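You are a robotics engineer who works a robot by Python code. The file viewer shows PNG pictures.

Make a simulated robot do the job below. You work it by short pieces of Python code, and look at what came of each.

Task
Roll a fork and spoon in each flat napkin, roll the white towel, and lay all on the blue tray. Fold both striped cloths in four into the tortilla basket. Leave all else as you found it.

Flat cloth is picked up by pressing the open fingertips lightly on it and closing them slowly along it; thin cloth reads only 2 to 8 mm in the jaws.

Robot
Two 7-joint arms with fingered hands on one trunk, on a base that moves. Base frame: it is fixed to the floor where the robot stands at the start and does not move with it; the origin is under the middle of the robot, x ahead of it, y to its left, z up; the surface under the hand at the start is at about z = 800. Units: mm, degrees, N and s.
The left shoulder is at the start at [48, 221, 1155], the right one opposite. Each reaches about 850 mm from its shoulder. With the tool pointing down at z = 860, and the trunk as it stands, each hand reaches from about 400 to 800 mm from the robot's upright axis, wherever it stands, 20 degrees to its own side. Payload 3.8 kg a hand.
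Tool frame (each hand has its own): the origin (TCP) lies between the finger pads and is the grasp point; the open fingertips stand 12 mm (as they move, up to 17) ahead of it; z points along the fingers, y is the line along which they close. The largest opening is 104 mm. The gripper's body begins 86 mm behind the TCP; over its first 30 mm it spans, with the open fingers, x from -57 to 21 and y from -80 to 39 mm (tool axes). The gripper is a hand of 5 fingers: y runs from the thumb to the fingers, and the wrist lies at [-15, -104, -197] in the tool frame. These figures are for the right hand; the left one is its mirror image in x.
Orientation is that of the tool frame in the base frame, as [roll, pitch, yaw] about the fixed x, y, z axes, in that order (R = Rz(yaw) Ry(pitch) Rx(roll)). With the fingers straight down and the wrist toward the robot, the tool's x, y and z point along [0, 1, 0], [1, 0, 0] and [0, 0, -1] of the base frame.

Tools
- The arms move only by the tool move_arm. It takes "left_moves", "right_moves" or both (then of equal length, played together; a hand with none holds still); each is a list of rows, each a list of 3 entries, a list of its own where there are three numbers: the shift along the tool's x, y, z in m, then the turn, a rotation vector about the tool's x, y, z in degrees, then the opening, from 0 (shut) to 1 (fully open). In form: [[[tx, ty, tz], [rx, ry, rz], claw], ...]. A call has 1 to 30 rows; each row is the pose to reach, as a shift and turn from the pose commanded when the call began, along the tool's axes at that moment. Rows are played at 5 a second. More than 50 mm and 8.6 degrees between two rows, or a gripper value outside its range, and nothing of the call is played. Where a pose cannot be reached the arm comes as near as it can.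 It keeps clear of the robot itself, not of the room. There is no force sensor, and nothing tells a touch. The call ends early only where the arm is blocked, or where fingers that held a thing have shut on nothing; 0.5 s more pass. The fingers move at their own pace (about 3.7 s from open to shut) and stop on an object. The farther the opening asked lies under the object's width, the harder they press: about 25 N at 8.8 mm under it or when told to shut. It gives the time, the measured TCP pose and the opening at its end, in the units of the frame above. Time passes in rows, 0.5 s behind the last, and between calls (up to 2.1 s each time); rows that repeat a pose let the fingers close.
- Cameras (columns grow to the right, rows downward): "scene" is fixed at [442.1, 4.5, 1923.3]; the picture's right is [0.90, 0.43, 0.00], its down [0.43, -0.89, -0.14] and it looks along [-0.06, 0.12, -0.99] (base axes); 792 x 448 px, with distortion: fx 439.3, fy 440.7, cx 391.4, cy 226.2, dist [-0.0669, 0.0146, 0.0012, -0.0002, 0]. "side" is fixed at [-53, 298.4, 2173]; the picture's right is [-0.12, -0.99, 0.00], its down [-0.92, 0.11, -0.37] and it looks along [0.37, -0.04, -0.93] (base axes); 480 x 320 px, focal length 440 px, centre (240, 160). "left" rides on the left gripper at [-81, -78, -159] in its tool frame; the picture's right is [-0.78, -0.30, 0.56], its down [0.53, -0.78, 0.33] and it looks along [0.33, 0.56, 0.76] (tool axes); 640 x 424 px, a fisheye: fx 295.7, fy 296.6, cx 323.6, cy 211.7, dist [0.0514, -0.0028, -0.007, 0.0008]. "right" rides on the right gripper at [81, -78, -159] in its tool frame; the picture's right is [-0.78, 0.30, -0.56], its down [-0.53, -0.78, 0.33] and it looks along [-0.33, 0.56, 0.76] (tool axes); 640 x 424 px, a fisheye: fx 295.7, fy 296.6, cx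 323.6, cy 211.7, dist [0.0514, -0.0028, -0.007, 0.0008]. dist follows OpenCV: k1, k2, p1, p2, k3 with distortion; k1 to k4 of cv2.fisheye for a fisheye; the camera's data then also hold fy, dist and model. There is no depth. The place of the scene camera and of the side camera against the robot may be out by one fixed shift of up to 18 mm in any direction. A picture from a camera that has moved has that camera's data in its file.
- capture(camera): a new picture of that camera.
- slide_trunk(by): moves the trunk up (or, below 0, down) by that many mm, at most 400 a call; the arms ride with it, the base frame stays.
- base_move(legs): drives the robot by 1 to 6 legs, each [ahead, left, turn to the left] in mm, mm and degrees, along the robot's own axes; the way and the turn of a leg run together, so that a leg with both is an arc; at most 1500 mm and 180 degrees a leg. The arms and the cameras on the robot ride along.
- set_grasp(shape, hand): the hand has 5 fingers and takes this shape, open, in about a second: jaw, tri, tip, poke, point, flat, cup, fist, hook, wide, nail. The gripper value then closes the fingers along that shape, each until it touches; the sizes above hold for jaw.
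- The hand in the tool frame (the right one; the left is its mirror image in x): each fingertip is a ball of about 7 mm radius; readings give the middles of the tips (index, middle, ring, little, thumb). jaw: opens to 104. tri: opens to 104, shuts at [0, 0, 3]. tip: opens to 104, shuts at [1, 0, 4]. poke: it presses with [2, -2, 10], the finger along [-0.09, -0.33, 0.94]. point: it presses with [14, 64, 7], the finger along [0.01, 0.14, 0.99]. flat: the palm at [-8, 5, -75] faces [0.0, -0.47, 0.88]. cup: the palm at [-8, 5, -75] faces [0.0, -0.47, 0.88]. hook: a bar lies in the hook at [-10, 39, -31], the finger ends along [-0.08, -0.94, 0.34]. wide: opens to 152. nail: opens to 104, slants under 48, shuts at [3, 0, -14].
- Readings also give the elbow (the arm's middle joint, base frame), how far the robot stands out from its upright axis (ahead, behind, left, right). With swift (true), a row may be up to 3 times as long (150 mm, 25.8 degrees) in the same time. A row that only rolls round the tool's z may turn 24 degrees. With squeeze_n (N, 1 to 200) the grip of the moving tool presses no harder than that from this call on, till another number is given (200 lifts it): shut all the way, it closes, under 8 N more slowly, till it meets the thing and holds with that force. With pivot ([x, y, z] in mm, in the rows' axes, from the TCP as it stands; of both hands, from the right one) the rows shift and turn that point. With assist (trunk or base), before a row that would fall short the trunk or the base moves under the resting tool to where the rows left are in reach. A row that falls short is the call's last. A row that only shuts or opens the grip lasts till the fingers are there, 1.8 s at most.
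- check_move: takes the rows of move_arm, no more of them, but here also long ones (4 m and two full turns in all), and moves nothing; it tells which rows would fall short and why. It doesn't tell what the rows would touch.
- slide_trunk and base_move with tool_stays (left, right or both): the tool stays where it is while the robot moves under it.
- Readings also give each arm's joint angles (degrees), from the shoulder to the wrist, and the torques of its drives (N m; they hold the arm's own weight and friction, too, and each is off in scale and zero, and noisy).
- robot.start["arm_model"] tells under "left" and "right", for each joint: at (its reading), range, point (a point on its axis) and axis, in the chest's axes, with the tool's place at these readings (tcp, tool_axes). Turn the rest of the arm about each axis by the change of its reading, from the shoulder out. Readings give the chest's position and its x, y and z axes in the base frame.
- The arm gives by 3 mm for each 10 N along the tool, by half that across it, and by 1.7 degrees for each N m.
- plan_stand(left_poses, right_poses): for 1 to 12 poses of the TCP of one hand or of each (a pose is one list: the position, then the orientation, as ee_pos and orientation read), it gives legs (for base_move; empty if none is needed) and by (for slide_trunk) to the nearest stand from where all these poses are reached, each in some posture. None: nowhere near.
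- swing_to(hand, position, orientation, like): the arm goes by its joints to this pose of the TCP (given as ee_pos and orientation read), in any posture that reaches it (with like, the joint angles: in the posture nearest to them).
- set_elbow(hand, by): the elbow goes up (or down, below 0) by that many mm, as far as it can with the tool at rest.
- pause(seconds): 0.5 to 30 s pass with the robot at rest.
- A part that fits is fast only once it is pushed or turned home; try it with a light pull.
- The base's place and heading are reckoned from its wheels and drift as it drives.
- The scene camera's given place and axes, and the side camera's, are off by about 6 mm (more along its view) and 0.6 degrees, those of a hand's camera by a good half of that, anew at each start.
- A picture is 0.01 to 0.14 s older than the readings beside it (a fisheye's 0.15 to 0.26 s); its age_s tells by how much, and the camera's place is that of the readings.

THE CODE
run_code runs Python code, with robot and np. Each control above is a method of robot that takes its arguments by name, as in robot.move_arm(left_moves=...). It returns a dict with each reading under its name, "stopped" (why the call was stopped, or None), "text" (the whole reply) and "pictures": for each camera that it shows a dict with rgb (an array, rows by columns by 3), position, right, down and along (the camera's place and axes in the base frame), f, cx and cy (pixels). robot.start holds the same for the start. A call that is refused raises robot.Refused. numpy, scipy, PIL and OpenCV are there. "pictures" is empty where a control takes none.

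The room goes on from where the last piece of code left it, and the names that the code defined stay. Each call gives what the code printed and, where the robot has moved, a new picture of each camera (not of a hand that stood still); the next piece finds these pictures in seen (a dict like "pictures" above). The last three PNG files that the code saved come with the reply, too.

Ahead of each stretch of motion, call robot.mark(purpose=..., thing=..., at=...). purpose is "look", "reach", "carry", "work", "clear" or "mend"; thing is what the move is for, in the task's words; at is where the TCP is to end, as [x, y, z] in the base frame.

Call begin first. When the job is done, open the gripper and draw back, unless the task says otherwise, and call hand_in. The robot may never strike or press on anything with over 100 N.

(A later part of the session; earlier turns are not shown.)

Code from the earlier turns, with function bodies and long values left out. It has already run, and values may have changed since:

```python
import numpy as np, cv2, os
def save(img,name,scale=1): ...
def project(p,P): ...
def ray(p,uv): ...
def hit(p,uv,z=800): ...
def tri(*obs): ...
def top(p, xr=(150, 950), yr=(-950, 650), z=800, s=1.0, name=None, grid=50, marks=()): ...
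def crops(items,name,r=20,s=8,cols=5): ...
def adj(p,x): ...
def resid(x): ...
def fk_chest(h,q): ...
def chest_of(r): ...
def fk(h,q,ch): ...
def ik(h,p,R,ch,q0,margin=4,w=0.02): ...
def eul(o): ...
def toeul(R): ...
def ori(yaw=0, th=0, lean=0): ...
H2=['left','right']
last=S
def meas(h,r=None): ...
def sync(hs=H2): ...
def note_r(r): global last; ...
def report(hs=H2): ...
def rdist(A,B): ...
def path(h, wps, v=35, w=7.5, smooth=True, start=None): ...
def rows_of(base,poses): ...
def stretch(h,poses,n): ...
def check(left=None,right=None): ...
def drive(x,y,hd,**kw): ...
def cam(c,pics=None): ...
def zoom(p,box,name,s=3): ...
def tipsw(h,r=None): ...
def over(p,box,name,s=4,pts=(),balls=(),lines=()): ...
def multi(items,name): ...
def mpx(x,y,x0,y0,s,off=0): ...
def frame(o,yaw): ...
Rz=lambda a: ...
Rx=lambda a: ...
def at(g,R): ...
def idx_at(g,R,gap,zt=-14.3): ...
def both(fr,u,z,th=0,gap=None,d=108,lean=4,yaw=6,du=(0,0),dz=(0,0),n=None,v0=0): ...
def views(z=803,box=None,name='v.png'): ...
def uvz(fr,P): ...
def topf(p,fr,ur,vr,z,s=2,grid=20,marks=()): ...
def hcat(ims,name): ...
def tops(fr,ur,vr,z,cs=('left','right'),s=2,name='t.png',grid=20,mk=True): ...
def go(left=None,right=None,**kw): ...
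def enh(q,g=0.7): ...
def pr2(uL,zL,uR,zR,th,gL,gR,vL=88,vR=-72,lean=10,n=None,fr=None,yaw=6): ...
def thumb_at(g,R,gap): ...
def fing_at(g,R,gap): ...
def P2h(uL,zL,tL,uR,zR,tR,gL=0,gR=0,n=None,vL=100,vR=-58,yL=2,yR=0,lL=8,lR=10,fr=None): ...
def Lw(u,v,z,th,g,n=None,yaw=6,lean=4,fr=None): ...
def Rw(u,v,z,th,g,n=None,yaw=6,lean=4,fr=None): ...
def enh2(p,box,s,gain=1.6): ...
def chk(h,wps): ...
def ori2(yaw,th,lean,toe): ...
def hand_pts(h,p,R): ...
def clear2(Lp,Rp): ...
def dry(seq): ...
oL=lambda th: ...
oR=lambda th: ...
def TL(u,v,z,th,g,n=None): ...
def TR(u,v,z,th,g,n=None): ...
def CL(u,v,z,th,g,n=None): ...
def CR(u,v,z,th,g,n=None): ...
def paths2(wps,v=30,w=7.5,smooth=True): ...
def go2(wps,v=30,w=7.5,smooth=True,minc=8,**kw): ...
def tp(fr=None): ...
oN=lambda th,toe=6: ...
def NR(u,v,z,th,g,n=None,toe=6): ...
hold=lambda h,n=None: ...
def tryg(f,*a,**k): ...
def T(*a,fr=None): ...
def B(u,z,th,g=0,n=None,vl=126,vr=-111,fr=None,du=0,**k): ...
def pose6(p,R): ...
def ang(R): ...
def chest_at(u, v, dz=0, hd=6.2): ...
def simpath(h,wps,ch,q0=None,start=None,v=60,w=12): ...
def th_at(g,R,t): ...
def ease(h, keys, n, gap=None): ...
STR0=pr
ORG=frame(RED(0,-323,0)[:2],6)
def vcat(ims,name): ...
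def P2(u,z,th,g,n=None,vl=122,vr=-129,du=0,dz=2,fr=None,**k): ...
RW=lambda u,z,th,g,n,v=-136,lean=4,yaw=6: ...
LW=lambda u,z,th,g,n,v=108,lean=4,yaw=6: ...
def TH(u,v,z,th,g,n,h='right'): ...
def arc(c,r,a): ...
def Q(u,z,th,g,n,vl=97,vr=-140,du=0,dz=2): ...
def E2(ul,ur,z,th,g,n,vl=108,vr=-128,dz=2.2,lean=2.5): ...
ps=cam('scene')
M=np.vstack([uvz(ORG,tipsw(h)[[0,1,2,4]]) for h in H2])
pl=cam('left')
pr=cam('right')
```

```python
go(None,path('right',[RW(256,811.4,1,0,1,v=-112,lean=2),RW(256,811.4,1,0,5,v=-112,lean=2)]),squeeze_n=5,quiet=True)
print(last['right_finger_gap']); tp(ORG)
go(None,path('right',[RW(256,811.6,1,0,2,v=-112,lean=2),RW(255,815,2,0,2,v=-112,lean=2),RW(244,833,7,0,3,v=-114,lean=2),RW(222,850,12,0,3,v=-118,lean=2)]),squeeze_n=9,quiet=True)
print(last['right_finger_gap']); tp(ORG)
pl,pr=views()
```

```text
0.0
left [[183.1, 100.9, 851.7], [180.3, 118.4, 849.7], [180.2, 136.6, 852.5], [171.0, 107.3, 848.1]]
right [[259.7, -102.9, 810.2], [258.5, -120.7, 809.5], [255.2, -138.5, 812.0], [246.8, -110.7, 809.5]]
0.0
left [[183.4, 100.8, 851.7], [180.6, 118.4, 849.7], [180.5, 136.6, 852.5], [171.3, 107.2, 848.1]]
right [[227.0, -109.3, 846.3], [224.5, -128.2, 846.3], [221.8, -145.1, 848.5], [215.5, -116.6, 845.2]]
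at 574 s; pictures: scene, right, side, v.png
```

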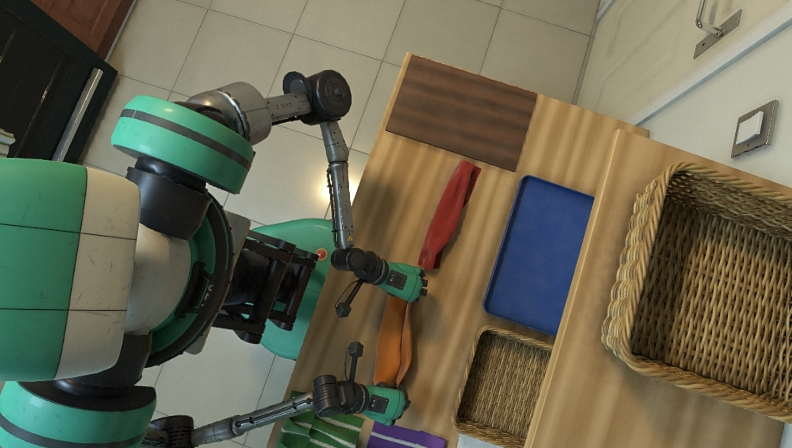

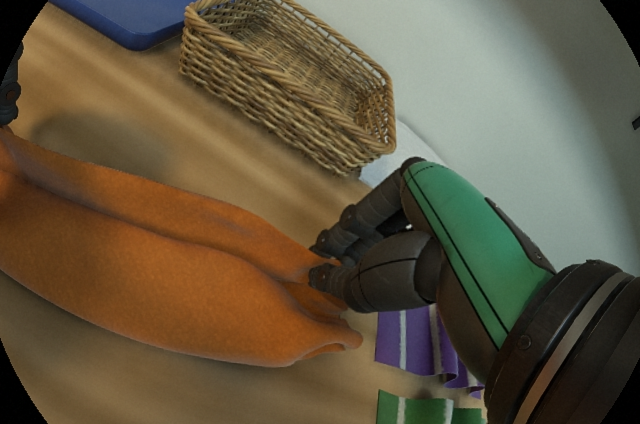

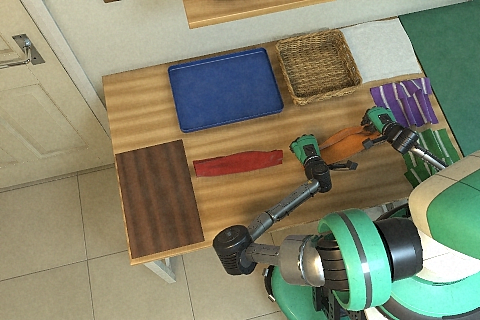

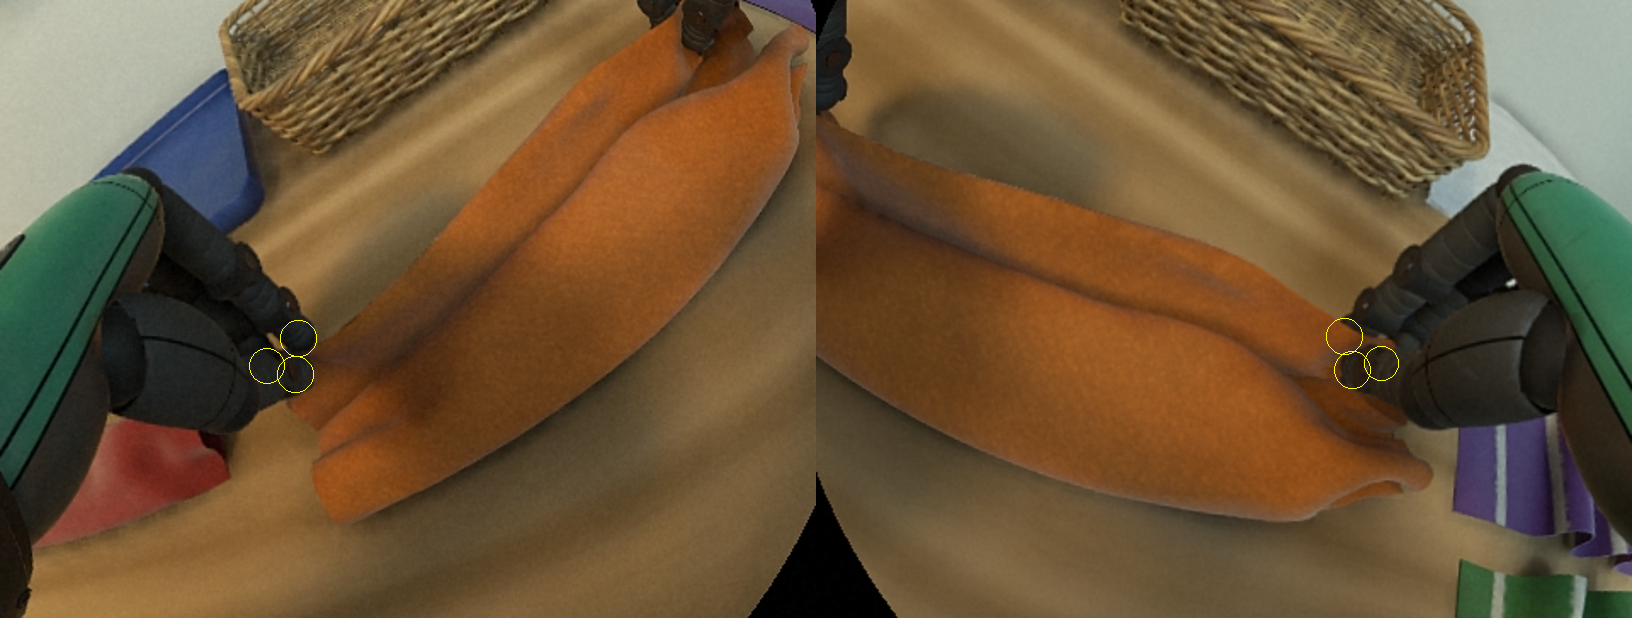

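```python
robot.mark(purpose="work",thing="orange napkin",at=ORG(152,106,846).tolist())
go2([E2(172,200,855,18,0,3,vl=106,vr=-120,dz=3,lean=2),E2(152,174,850,23,0,4,vl=105,vr=-121,dz=4,lean=2)],squeeze_n=9,quiet=True)
tp(ORG); print(last['left_finger_gap'],last['right_finger_gap'])
pl,pr=views()
ps=cam('scene'); pd_=cam('side')
M=np.vstack([uvz(ORG,tipsw(h)[[0,1,2,4]]) for h in H2])
hcat([topf(q,ORG,(90,270),(-210,170),820,2.2,20,M) for q in (pd_,ps)],'t.png')
```

```text
left [[156.2, 98.9, 848.3], [153.4, 116.7, 846.5], [153.1, 134.2, 849.5], [145.4, 106.6, 843.8]]
right [[179.5, -112.3, 851.5], [177.1, -131.2, 851.0], [174.1, -148.0, 852.7], [168.4, -119.6, 848.3]]
0.0 0.0
at 576 s; pictures: scene, right, left, side, v.png, t.png
```

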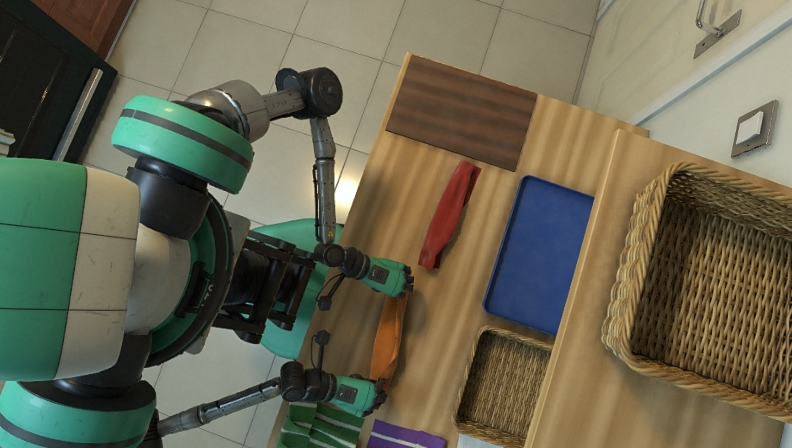

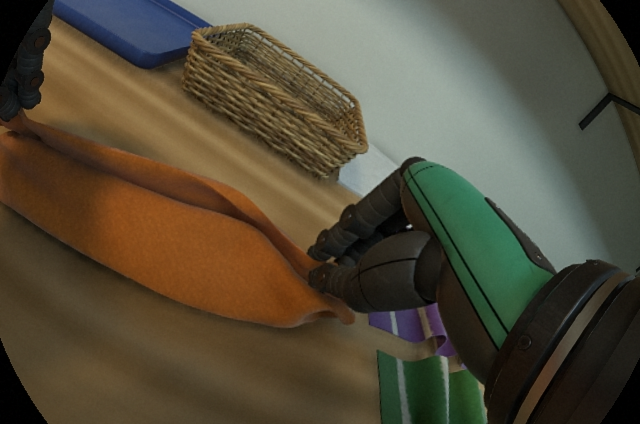

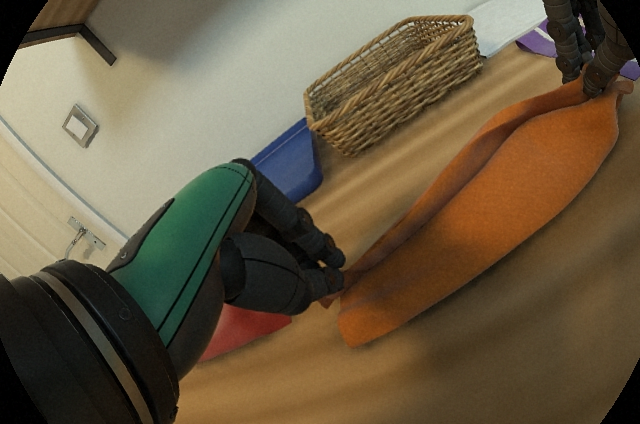

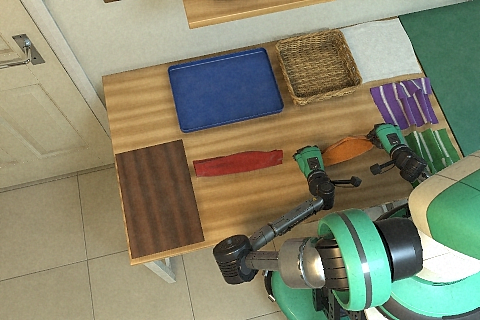

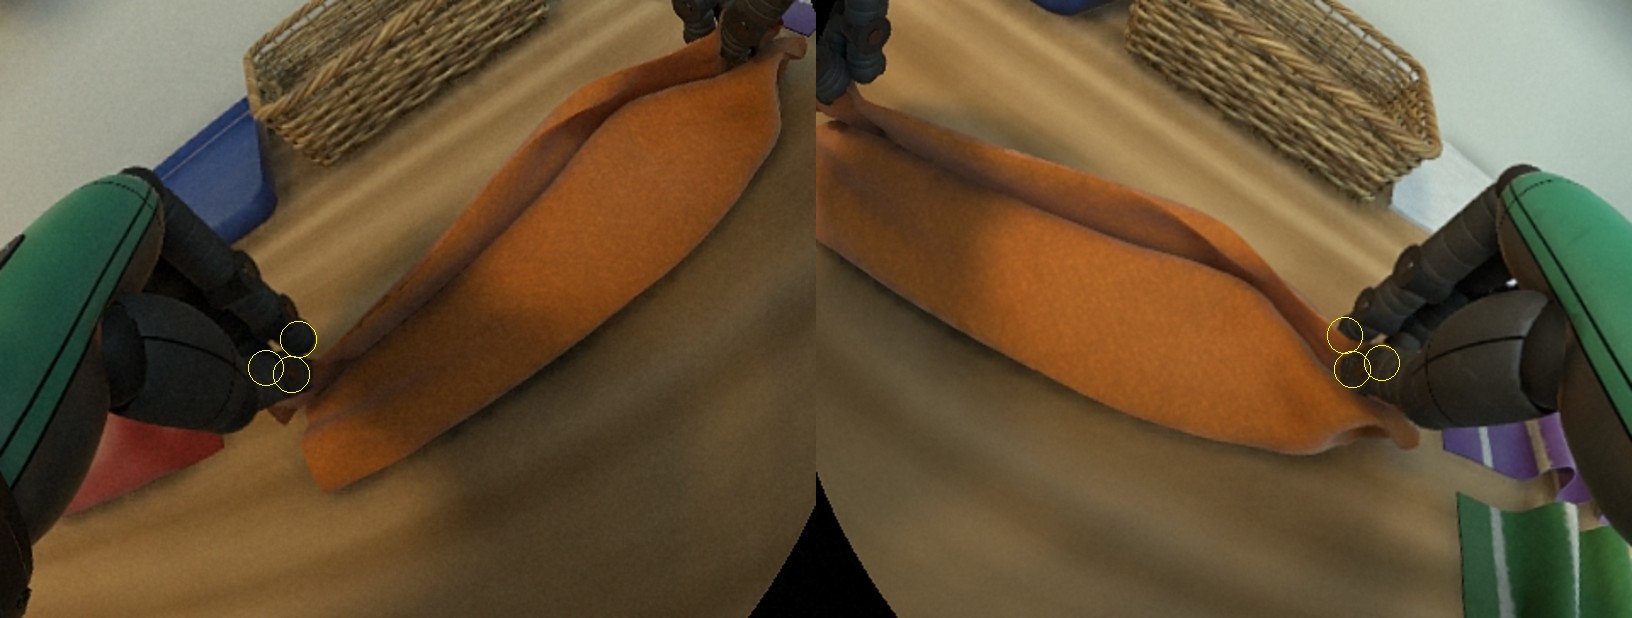

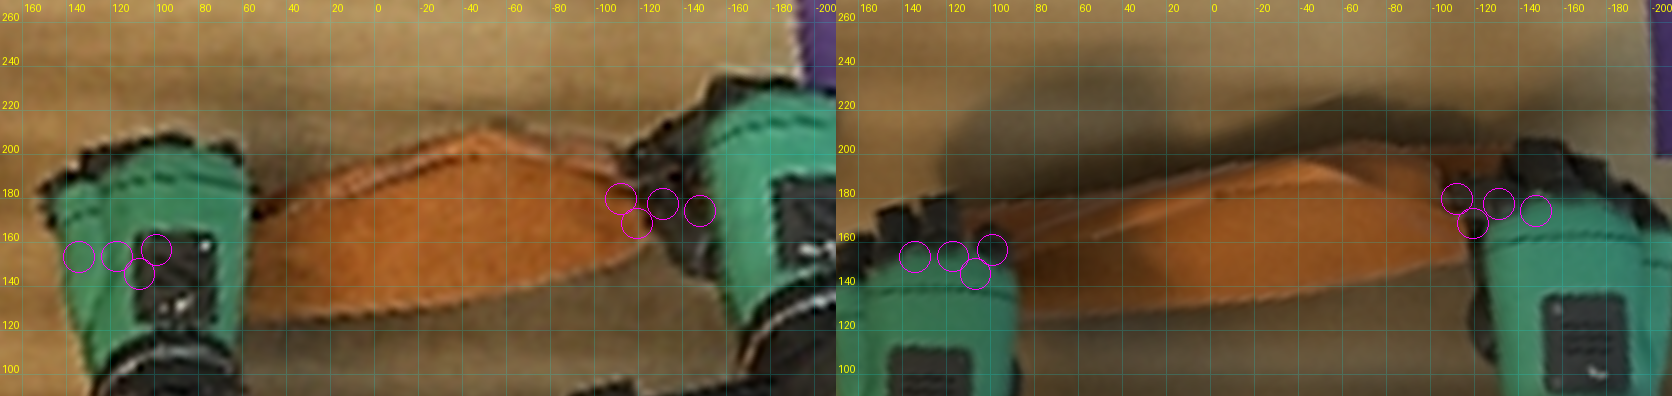

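```python
go2([E2(141,162,846,25,0,2,vl=106,vr=-123,dz=4,lean=2),E2(130,150,839,27,0,3,vl=107,vr=-124,dz=5,lean=2)],squeeze_n=9,quiet=True)
tp(ORG); print(last['left_finger_gap'],last['right_finger_gap'])
pl,pr=views()
ps=cam('scene'); pd_=cam('side')
M=np.vstack([uvz(ORG,tipsw(h)[[0,1,2,4]]) for h in H2])
hcat([topf(q,ORG,(90,270),(-210,170),820,2.2,20,M) for q in (pd_,ps)],'t.png')
```

```text
left [[134.4, 100.9, 837.2], [131.7, 118.6, 835.1], [131.2, 136.2, 838.0], [123.9, 108.6, 832.0]]
right [[156.6, -115.9, 842.4], [154.1, -134.8, 841.6], [150.9, -151.6, 843.0], [145.7, -123.1, 838.4]]
0.0 0.0
at 578 s; pictures: scene, right, left, side, v.png, t.png
```

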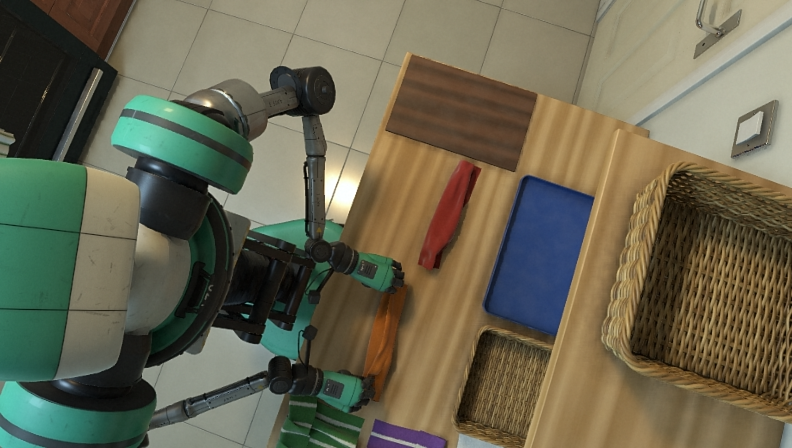

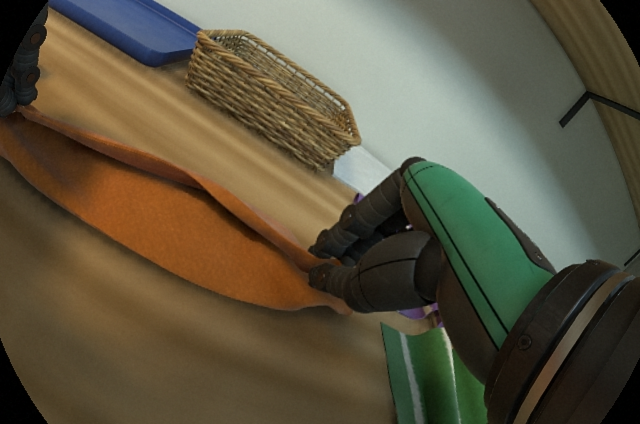

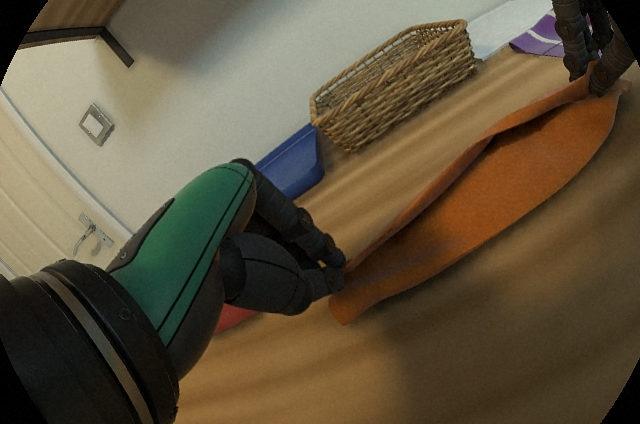

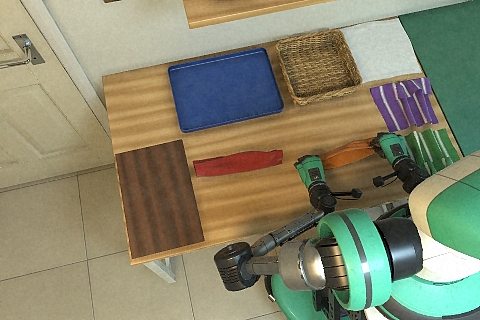

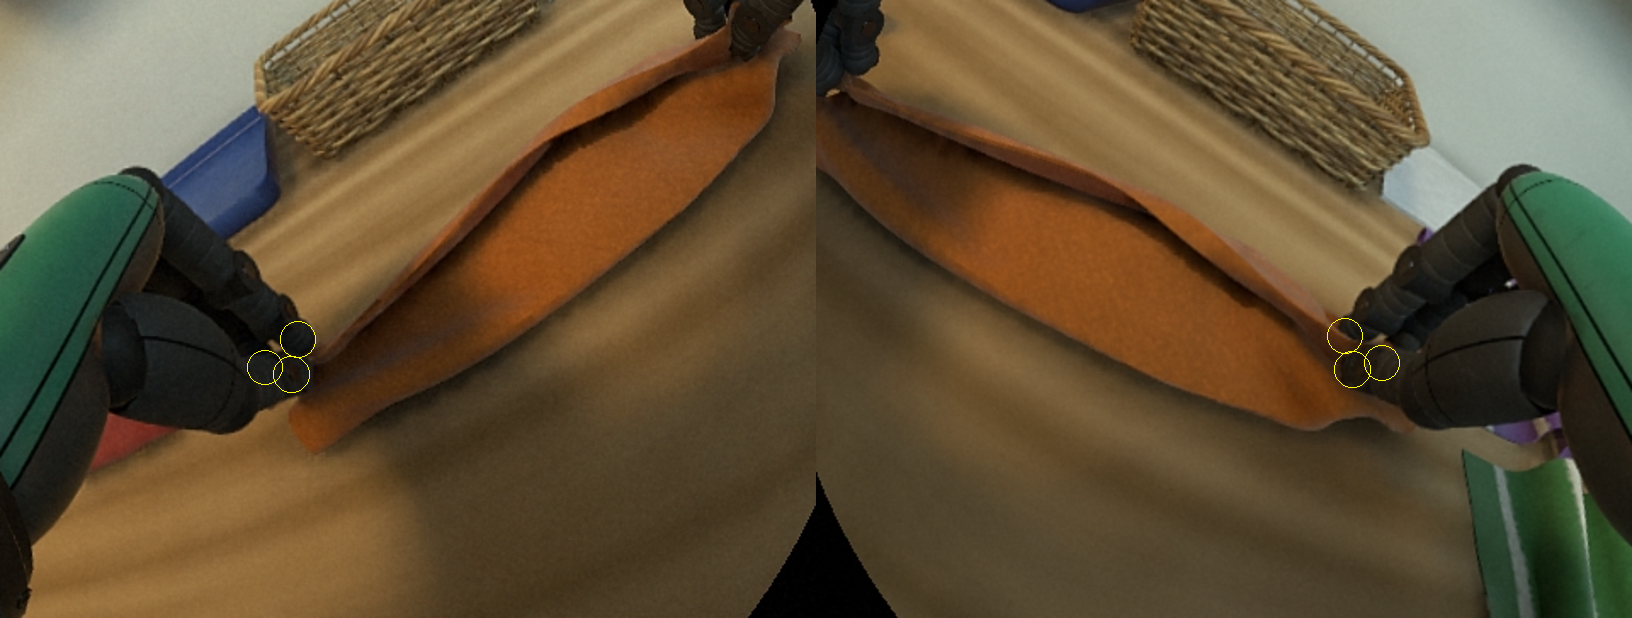

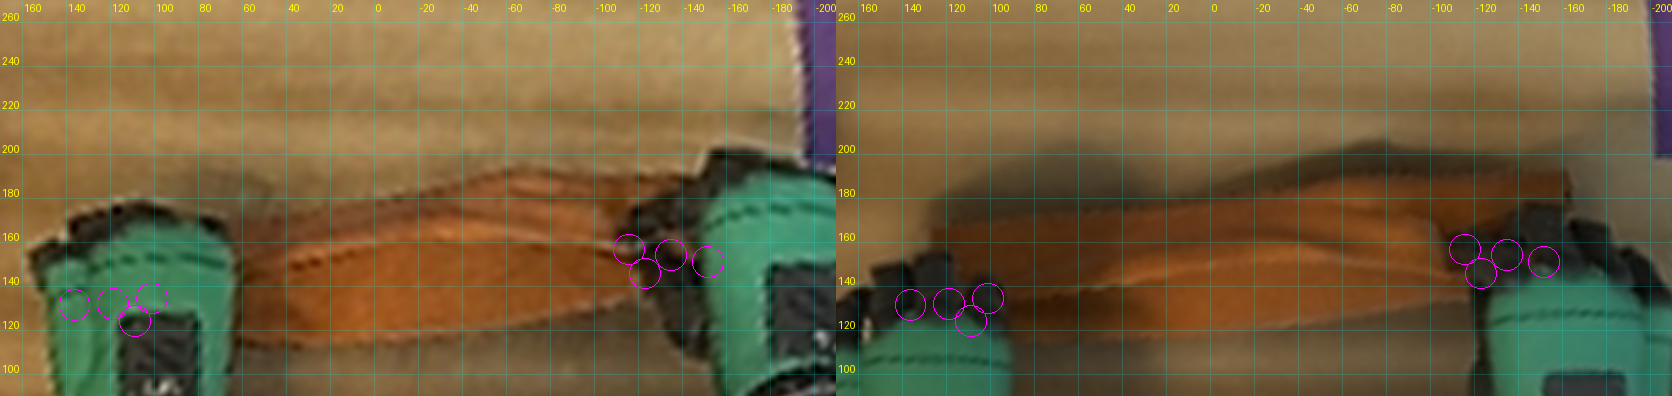

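```python
def FW(h,u,v,z,th,g,n,lean=2,fr=None,yaw=6):
    R=ori(yaw,th,lean if h=='left' else -lean); return (fing_at((fr or ORG)(u,v,z),R,g),R,g,n)
def F2(ul,ur,zl,zr,th,g,n,vl=107,vr=-124,**k): return [FW('left',ul,vl,zl,th,g,n,**k),FW('right',ur,vr,zr,th,g,n,**k)]
go2([F2(133,154,832,838,24,0,2),F2(133,154,831,837,22,22,4),F2(131,152,828,834,20,24,2),F2(121,142,826,832,19,24,3)],squeeze_n=9,quiet=True)
tp(ORG); report()
pl,pr=views()
```

```text
left [[121.4, 101.5, 826.7], [121.4, 119.1, 826.9], [121.2, 136.0, 830.5], [84.3, 107.9, 815.0]]
right [[141.9, -118.1, 832.4], [141.8, -134.2, 831.7], [141.1, -151.8, 834.8], [106.1, -123.1, 820.9]]
left t 580.6 pos [407.  -13.3 824.1] err [0.3 0.7 0.5] rot err [-0.1 -0.2 -0.1] gap 23.6 
   q [15.7, 49.2, -74.9, 118.4, -33.0, -64.5, 94.4] elb [102.1, 268.0, 1088.2] 
   tq [6.7, 3.85, 3.85, 5.11, -0.92, -0.16, -0.02] 
   tips [[-6.2, 19.1, 4.1], [11.4, 19.1, 3.3], [28.2, 20.1, -0.8], [43.0, 21.9, -12.3], [0.1, -19.8, 2.7]]
right t 580.6 pos [ 452.  -241.4  829.9] err [0.2 0.5 0.3] rot err [0.2 0.  0. ] gap 25.5 
   q [-16.3, 30.2, -34.2, 117.7, -33.2, -47.2, 62.8] elb [70.0, -517.1, 1036.1] 
   tq [0.91, 2.72, 2.17, 4.64, -0.7, 0.17, 0.02] 
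   tips [[5.5, 18.7, 4.0], [-10.7, 18.4, 4.0], [-28.1, 18.7, 0.2], [-42.1, 21.3, -11.9], [0.5, -18.9, 3.0]]
at 581 s; pictures: scene, right, left, side, v.png
```

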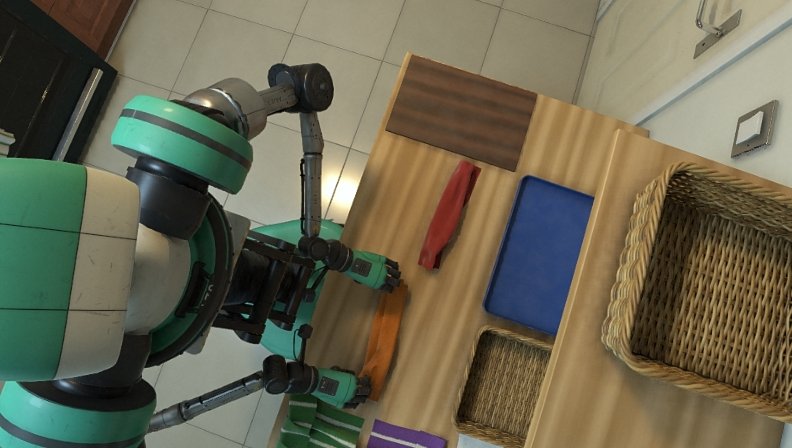

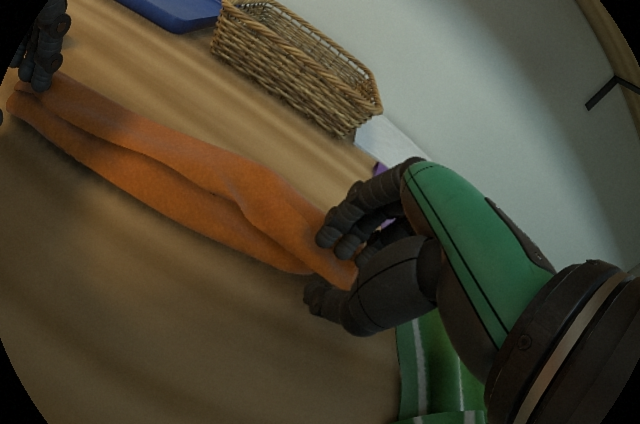

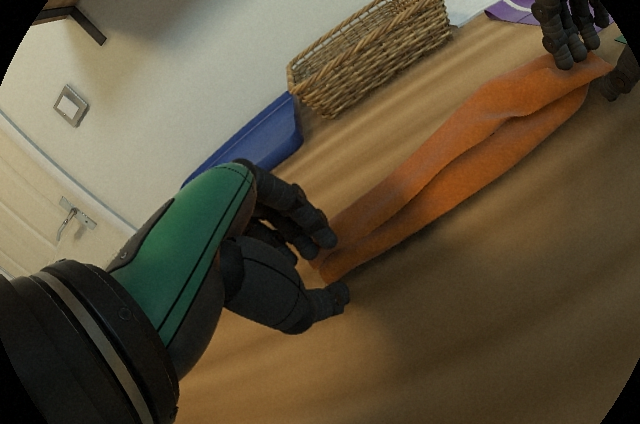

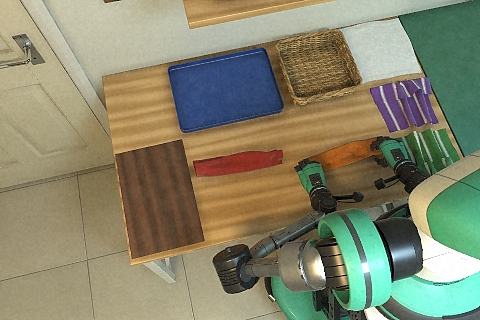

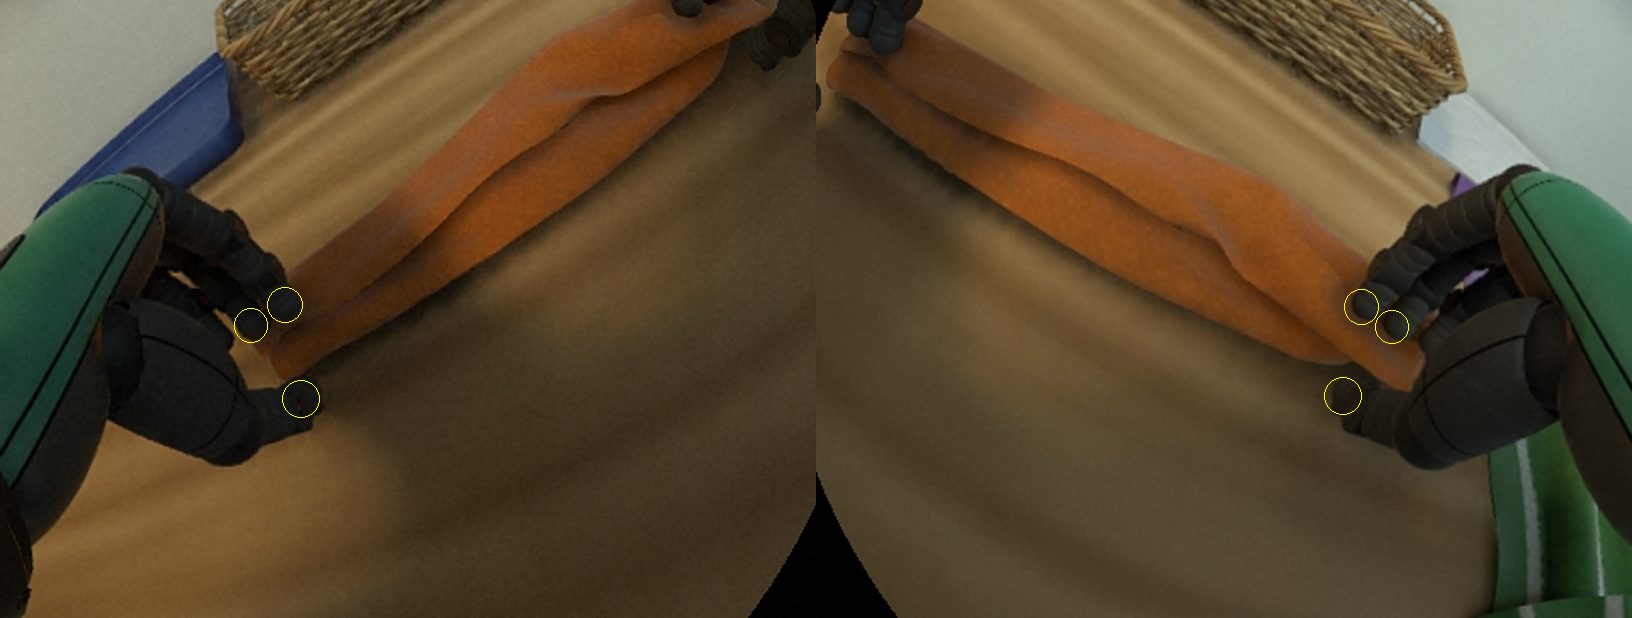

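```python
robot.mark(purpose="clear",thing="orange napkin",at=ORG(120,110,885).tolist())
go2([F2(118,139,838,844,17,28,2),F2(135,160,890,894,8,40,4,vl=112,vr=-132)],quiet=True)
pl,pr=views()
ps=cam('scene'); pd_=cam('side')
hcat([topf(q,ORG,(70,250),(-210,170),815,2.2,20) for q in (pl,pr)],'t.png')
hcat([topf(q,ORG,(70,250),(-210,170),815,2.2,20) for q in (pd_,ps)],'t2.png')
```

```text
at 582 s; pictures: scene, right, left, side, v.png, t.png, t2.png
```

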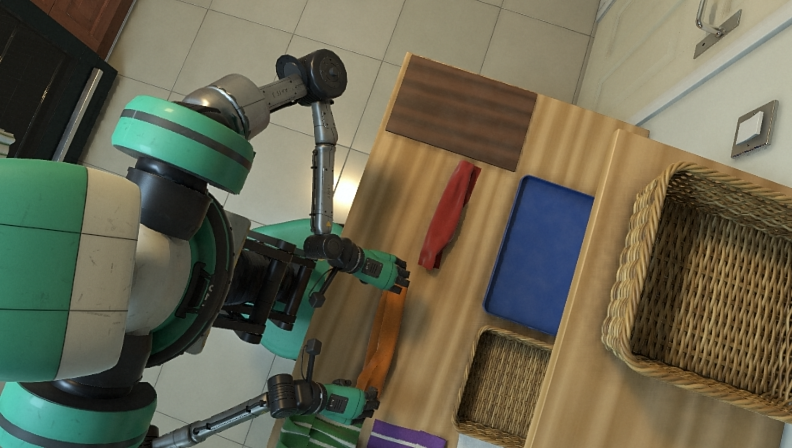

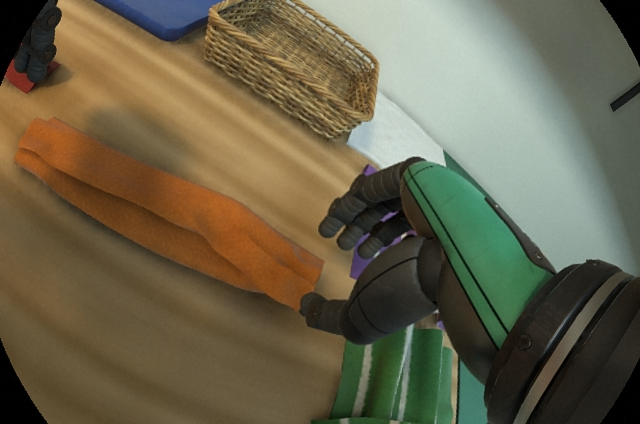

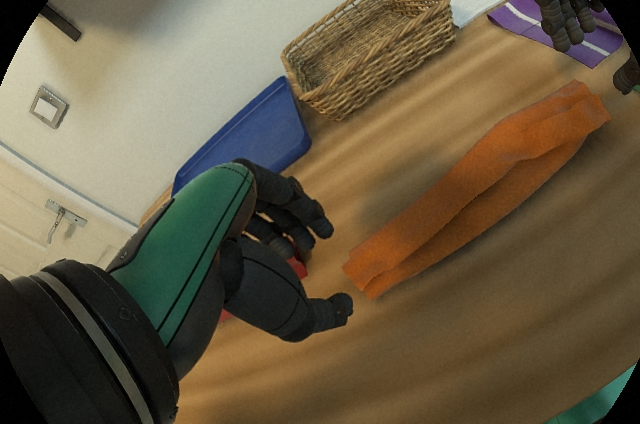

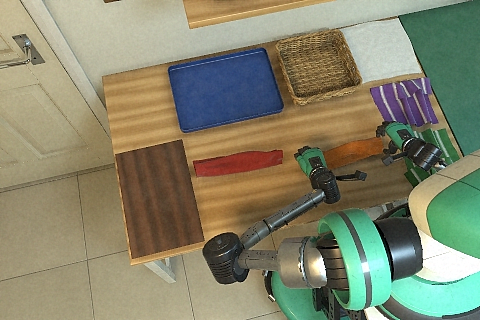

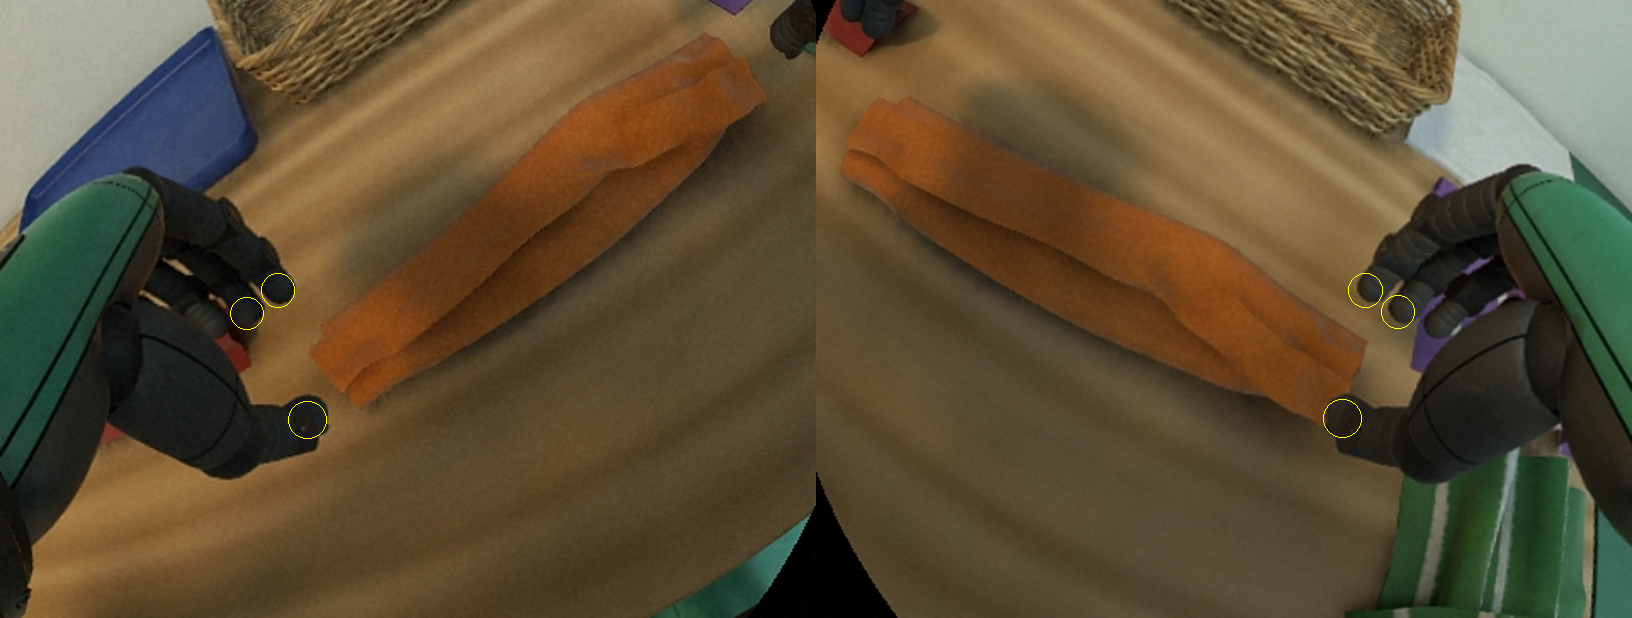

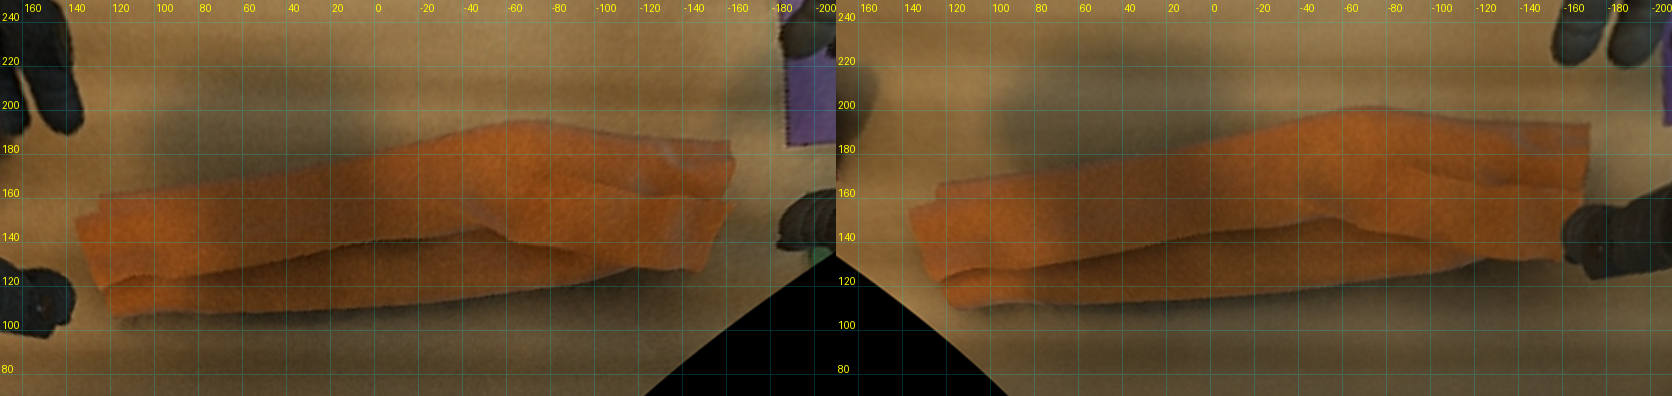

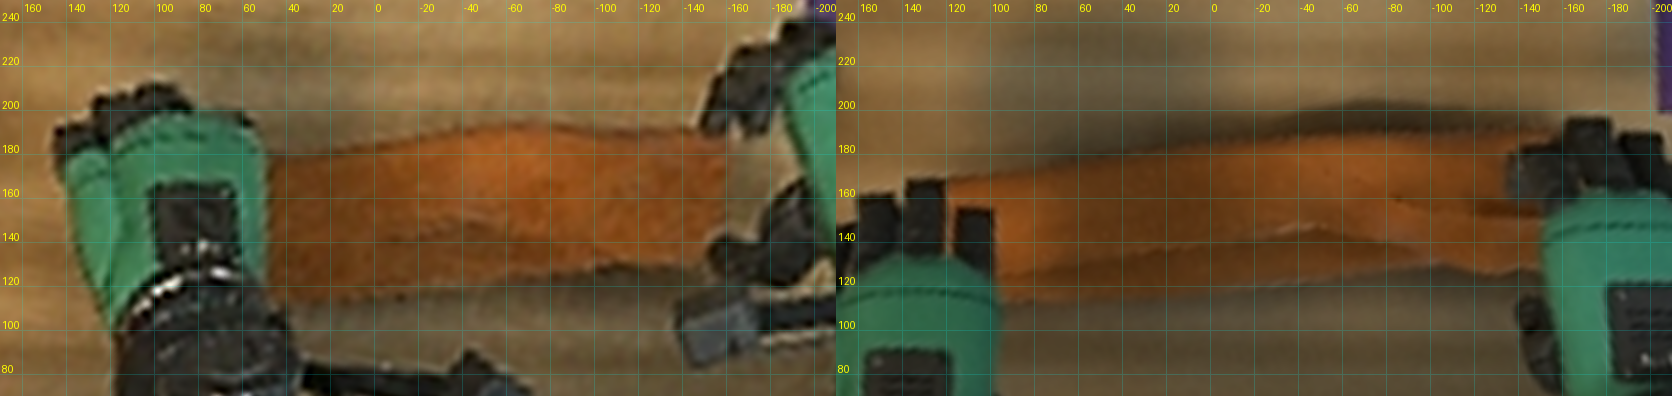

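```python
hcat([topf(q,ORG,(-60,720),(-520,160),803,1.15,40) for q in (pd_,pr)],'t.png')
zoom(pd_,(270,0,480,200),'z.png',6)
hcat([topf(q,ORG,(-60,720),(-520,160),803,1.15,40) for q in (STR0,pl)],'t2.png')
```

```text
at 582 s; pictures: t.png, z.png, t2.png
```

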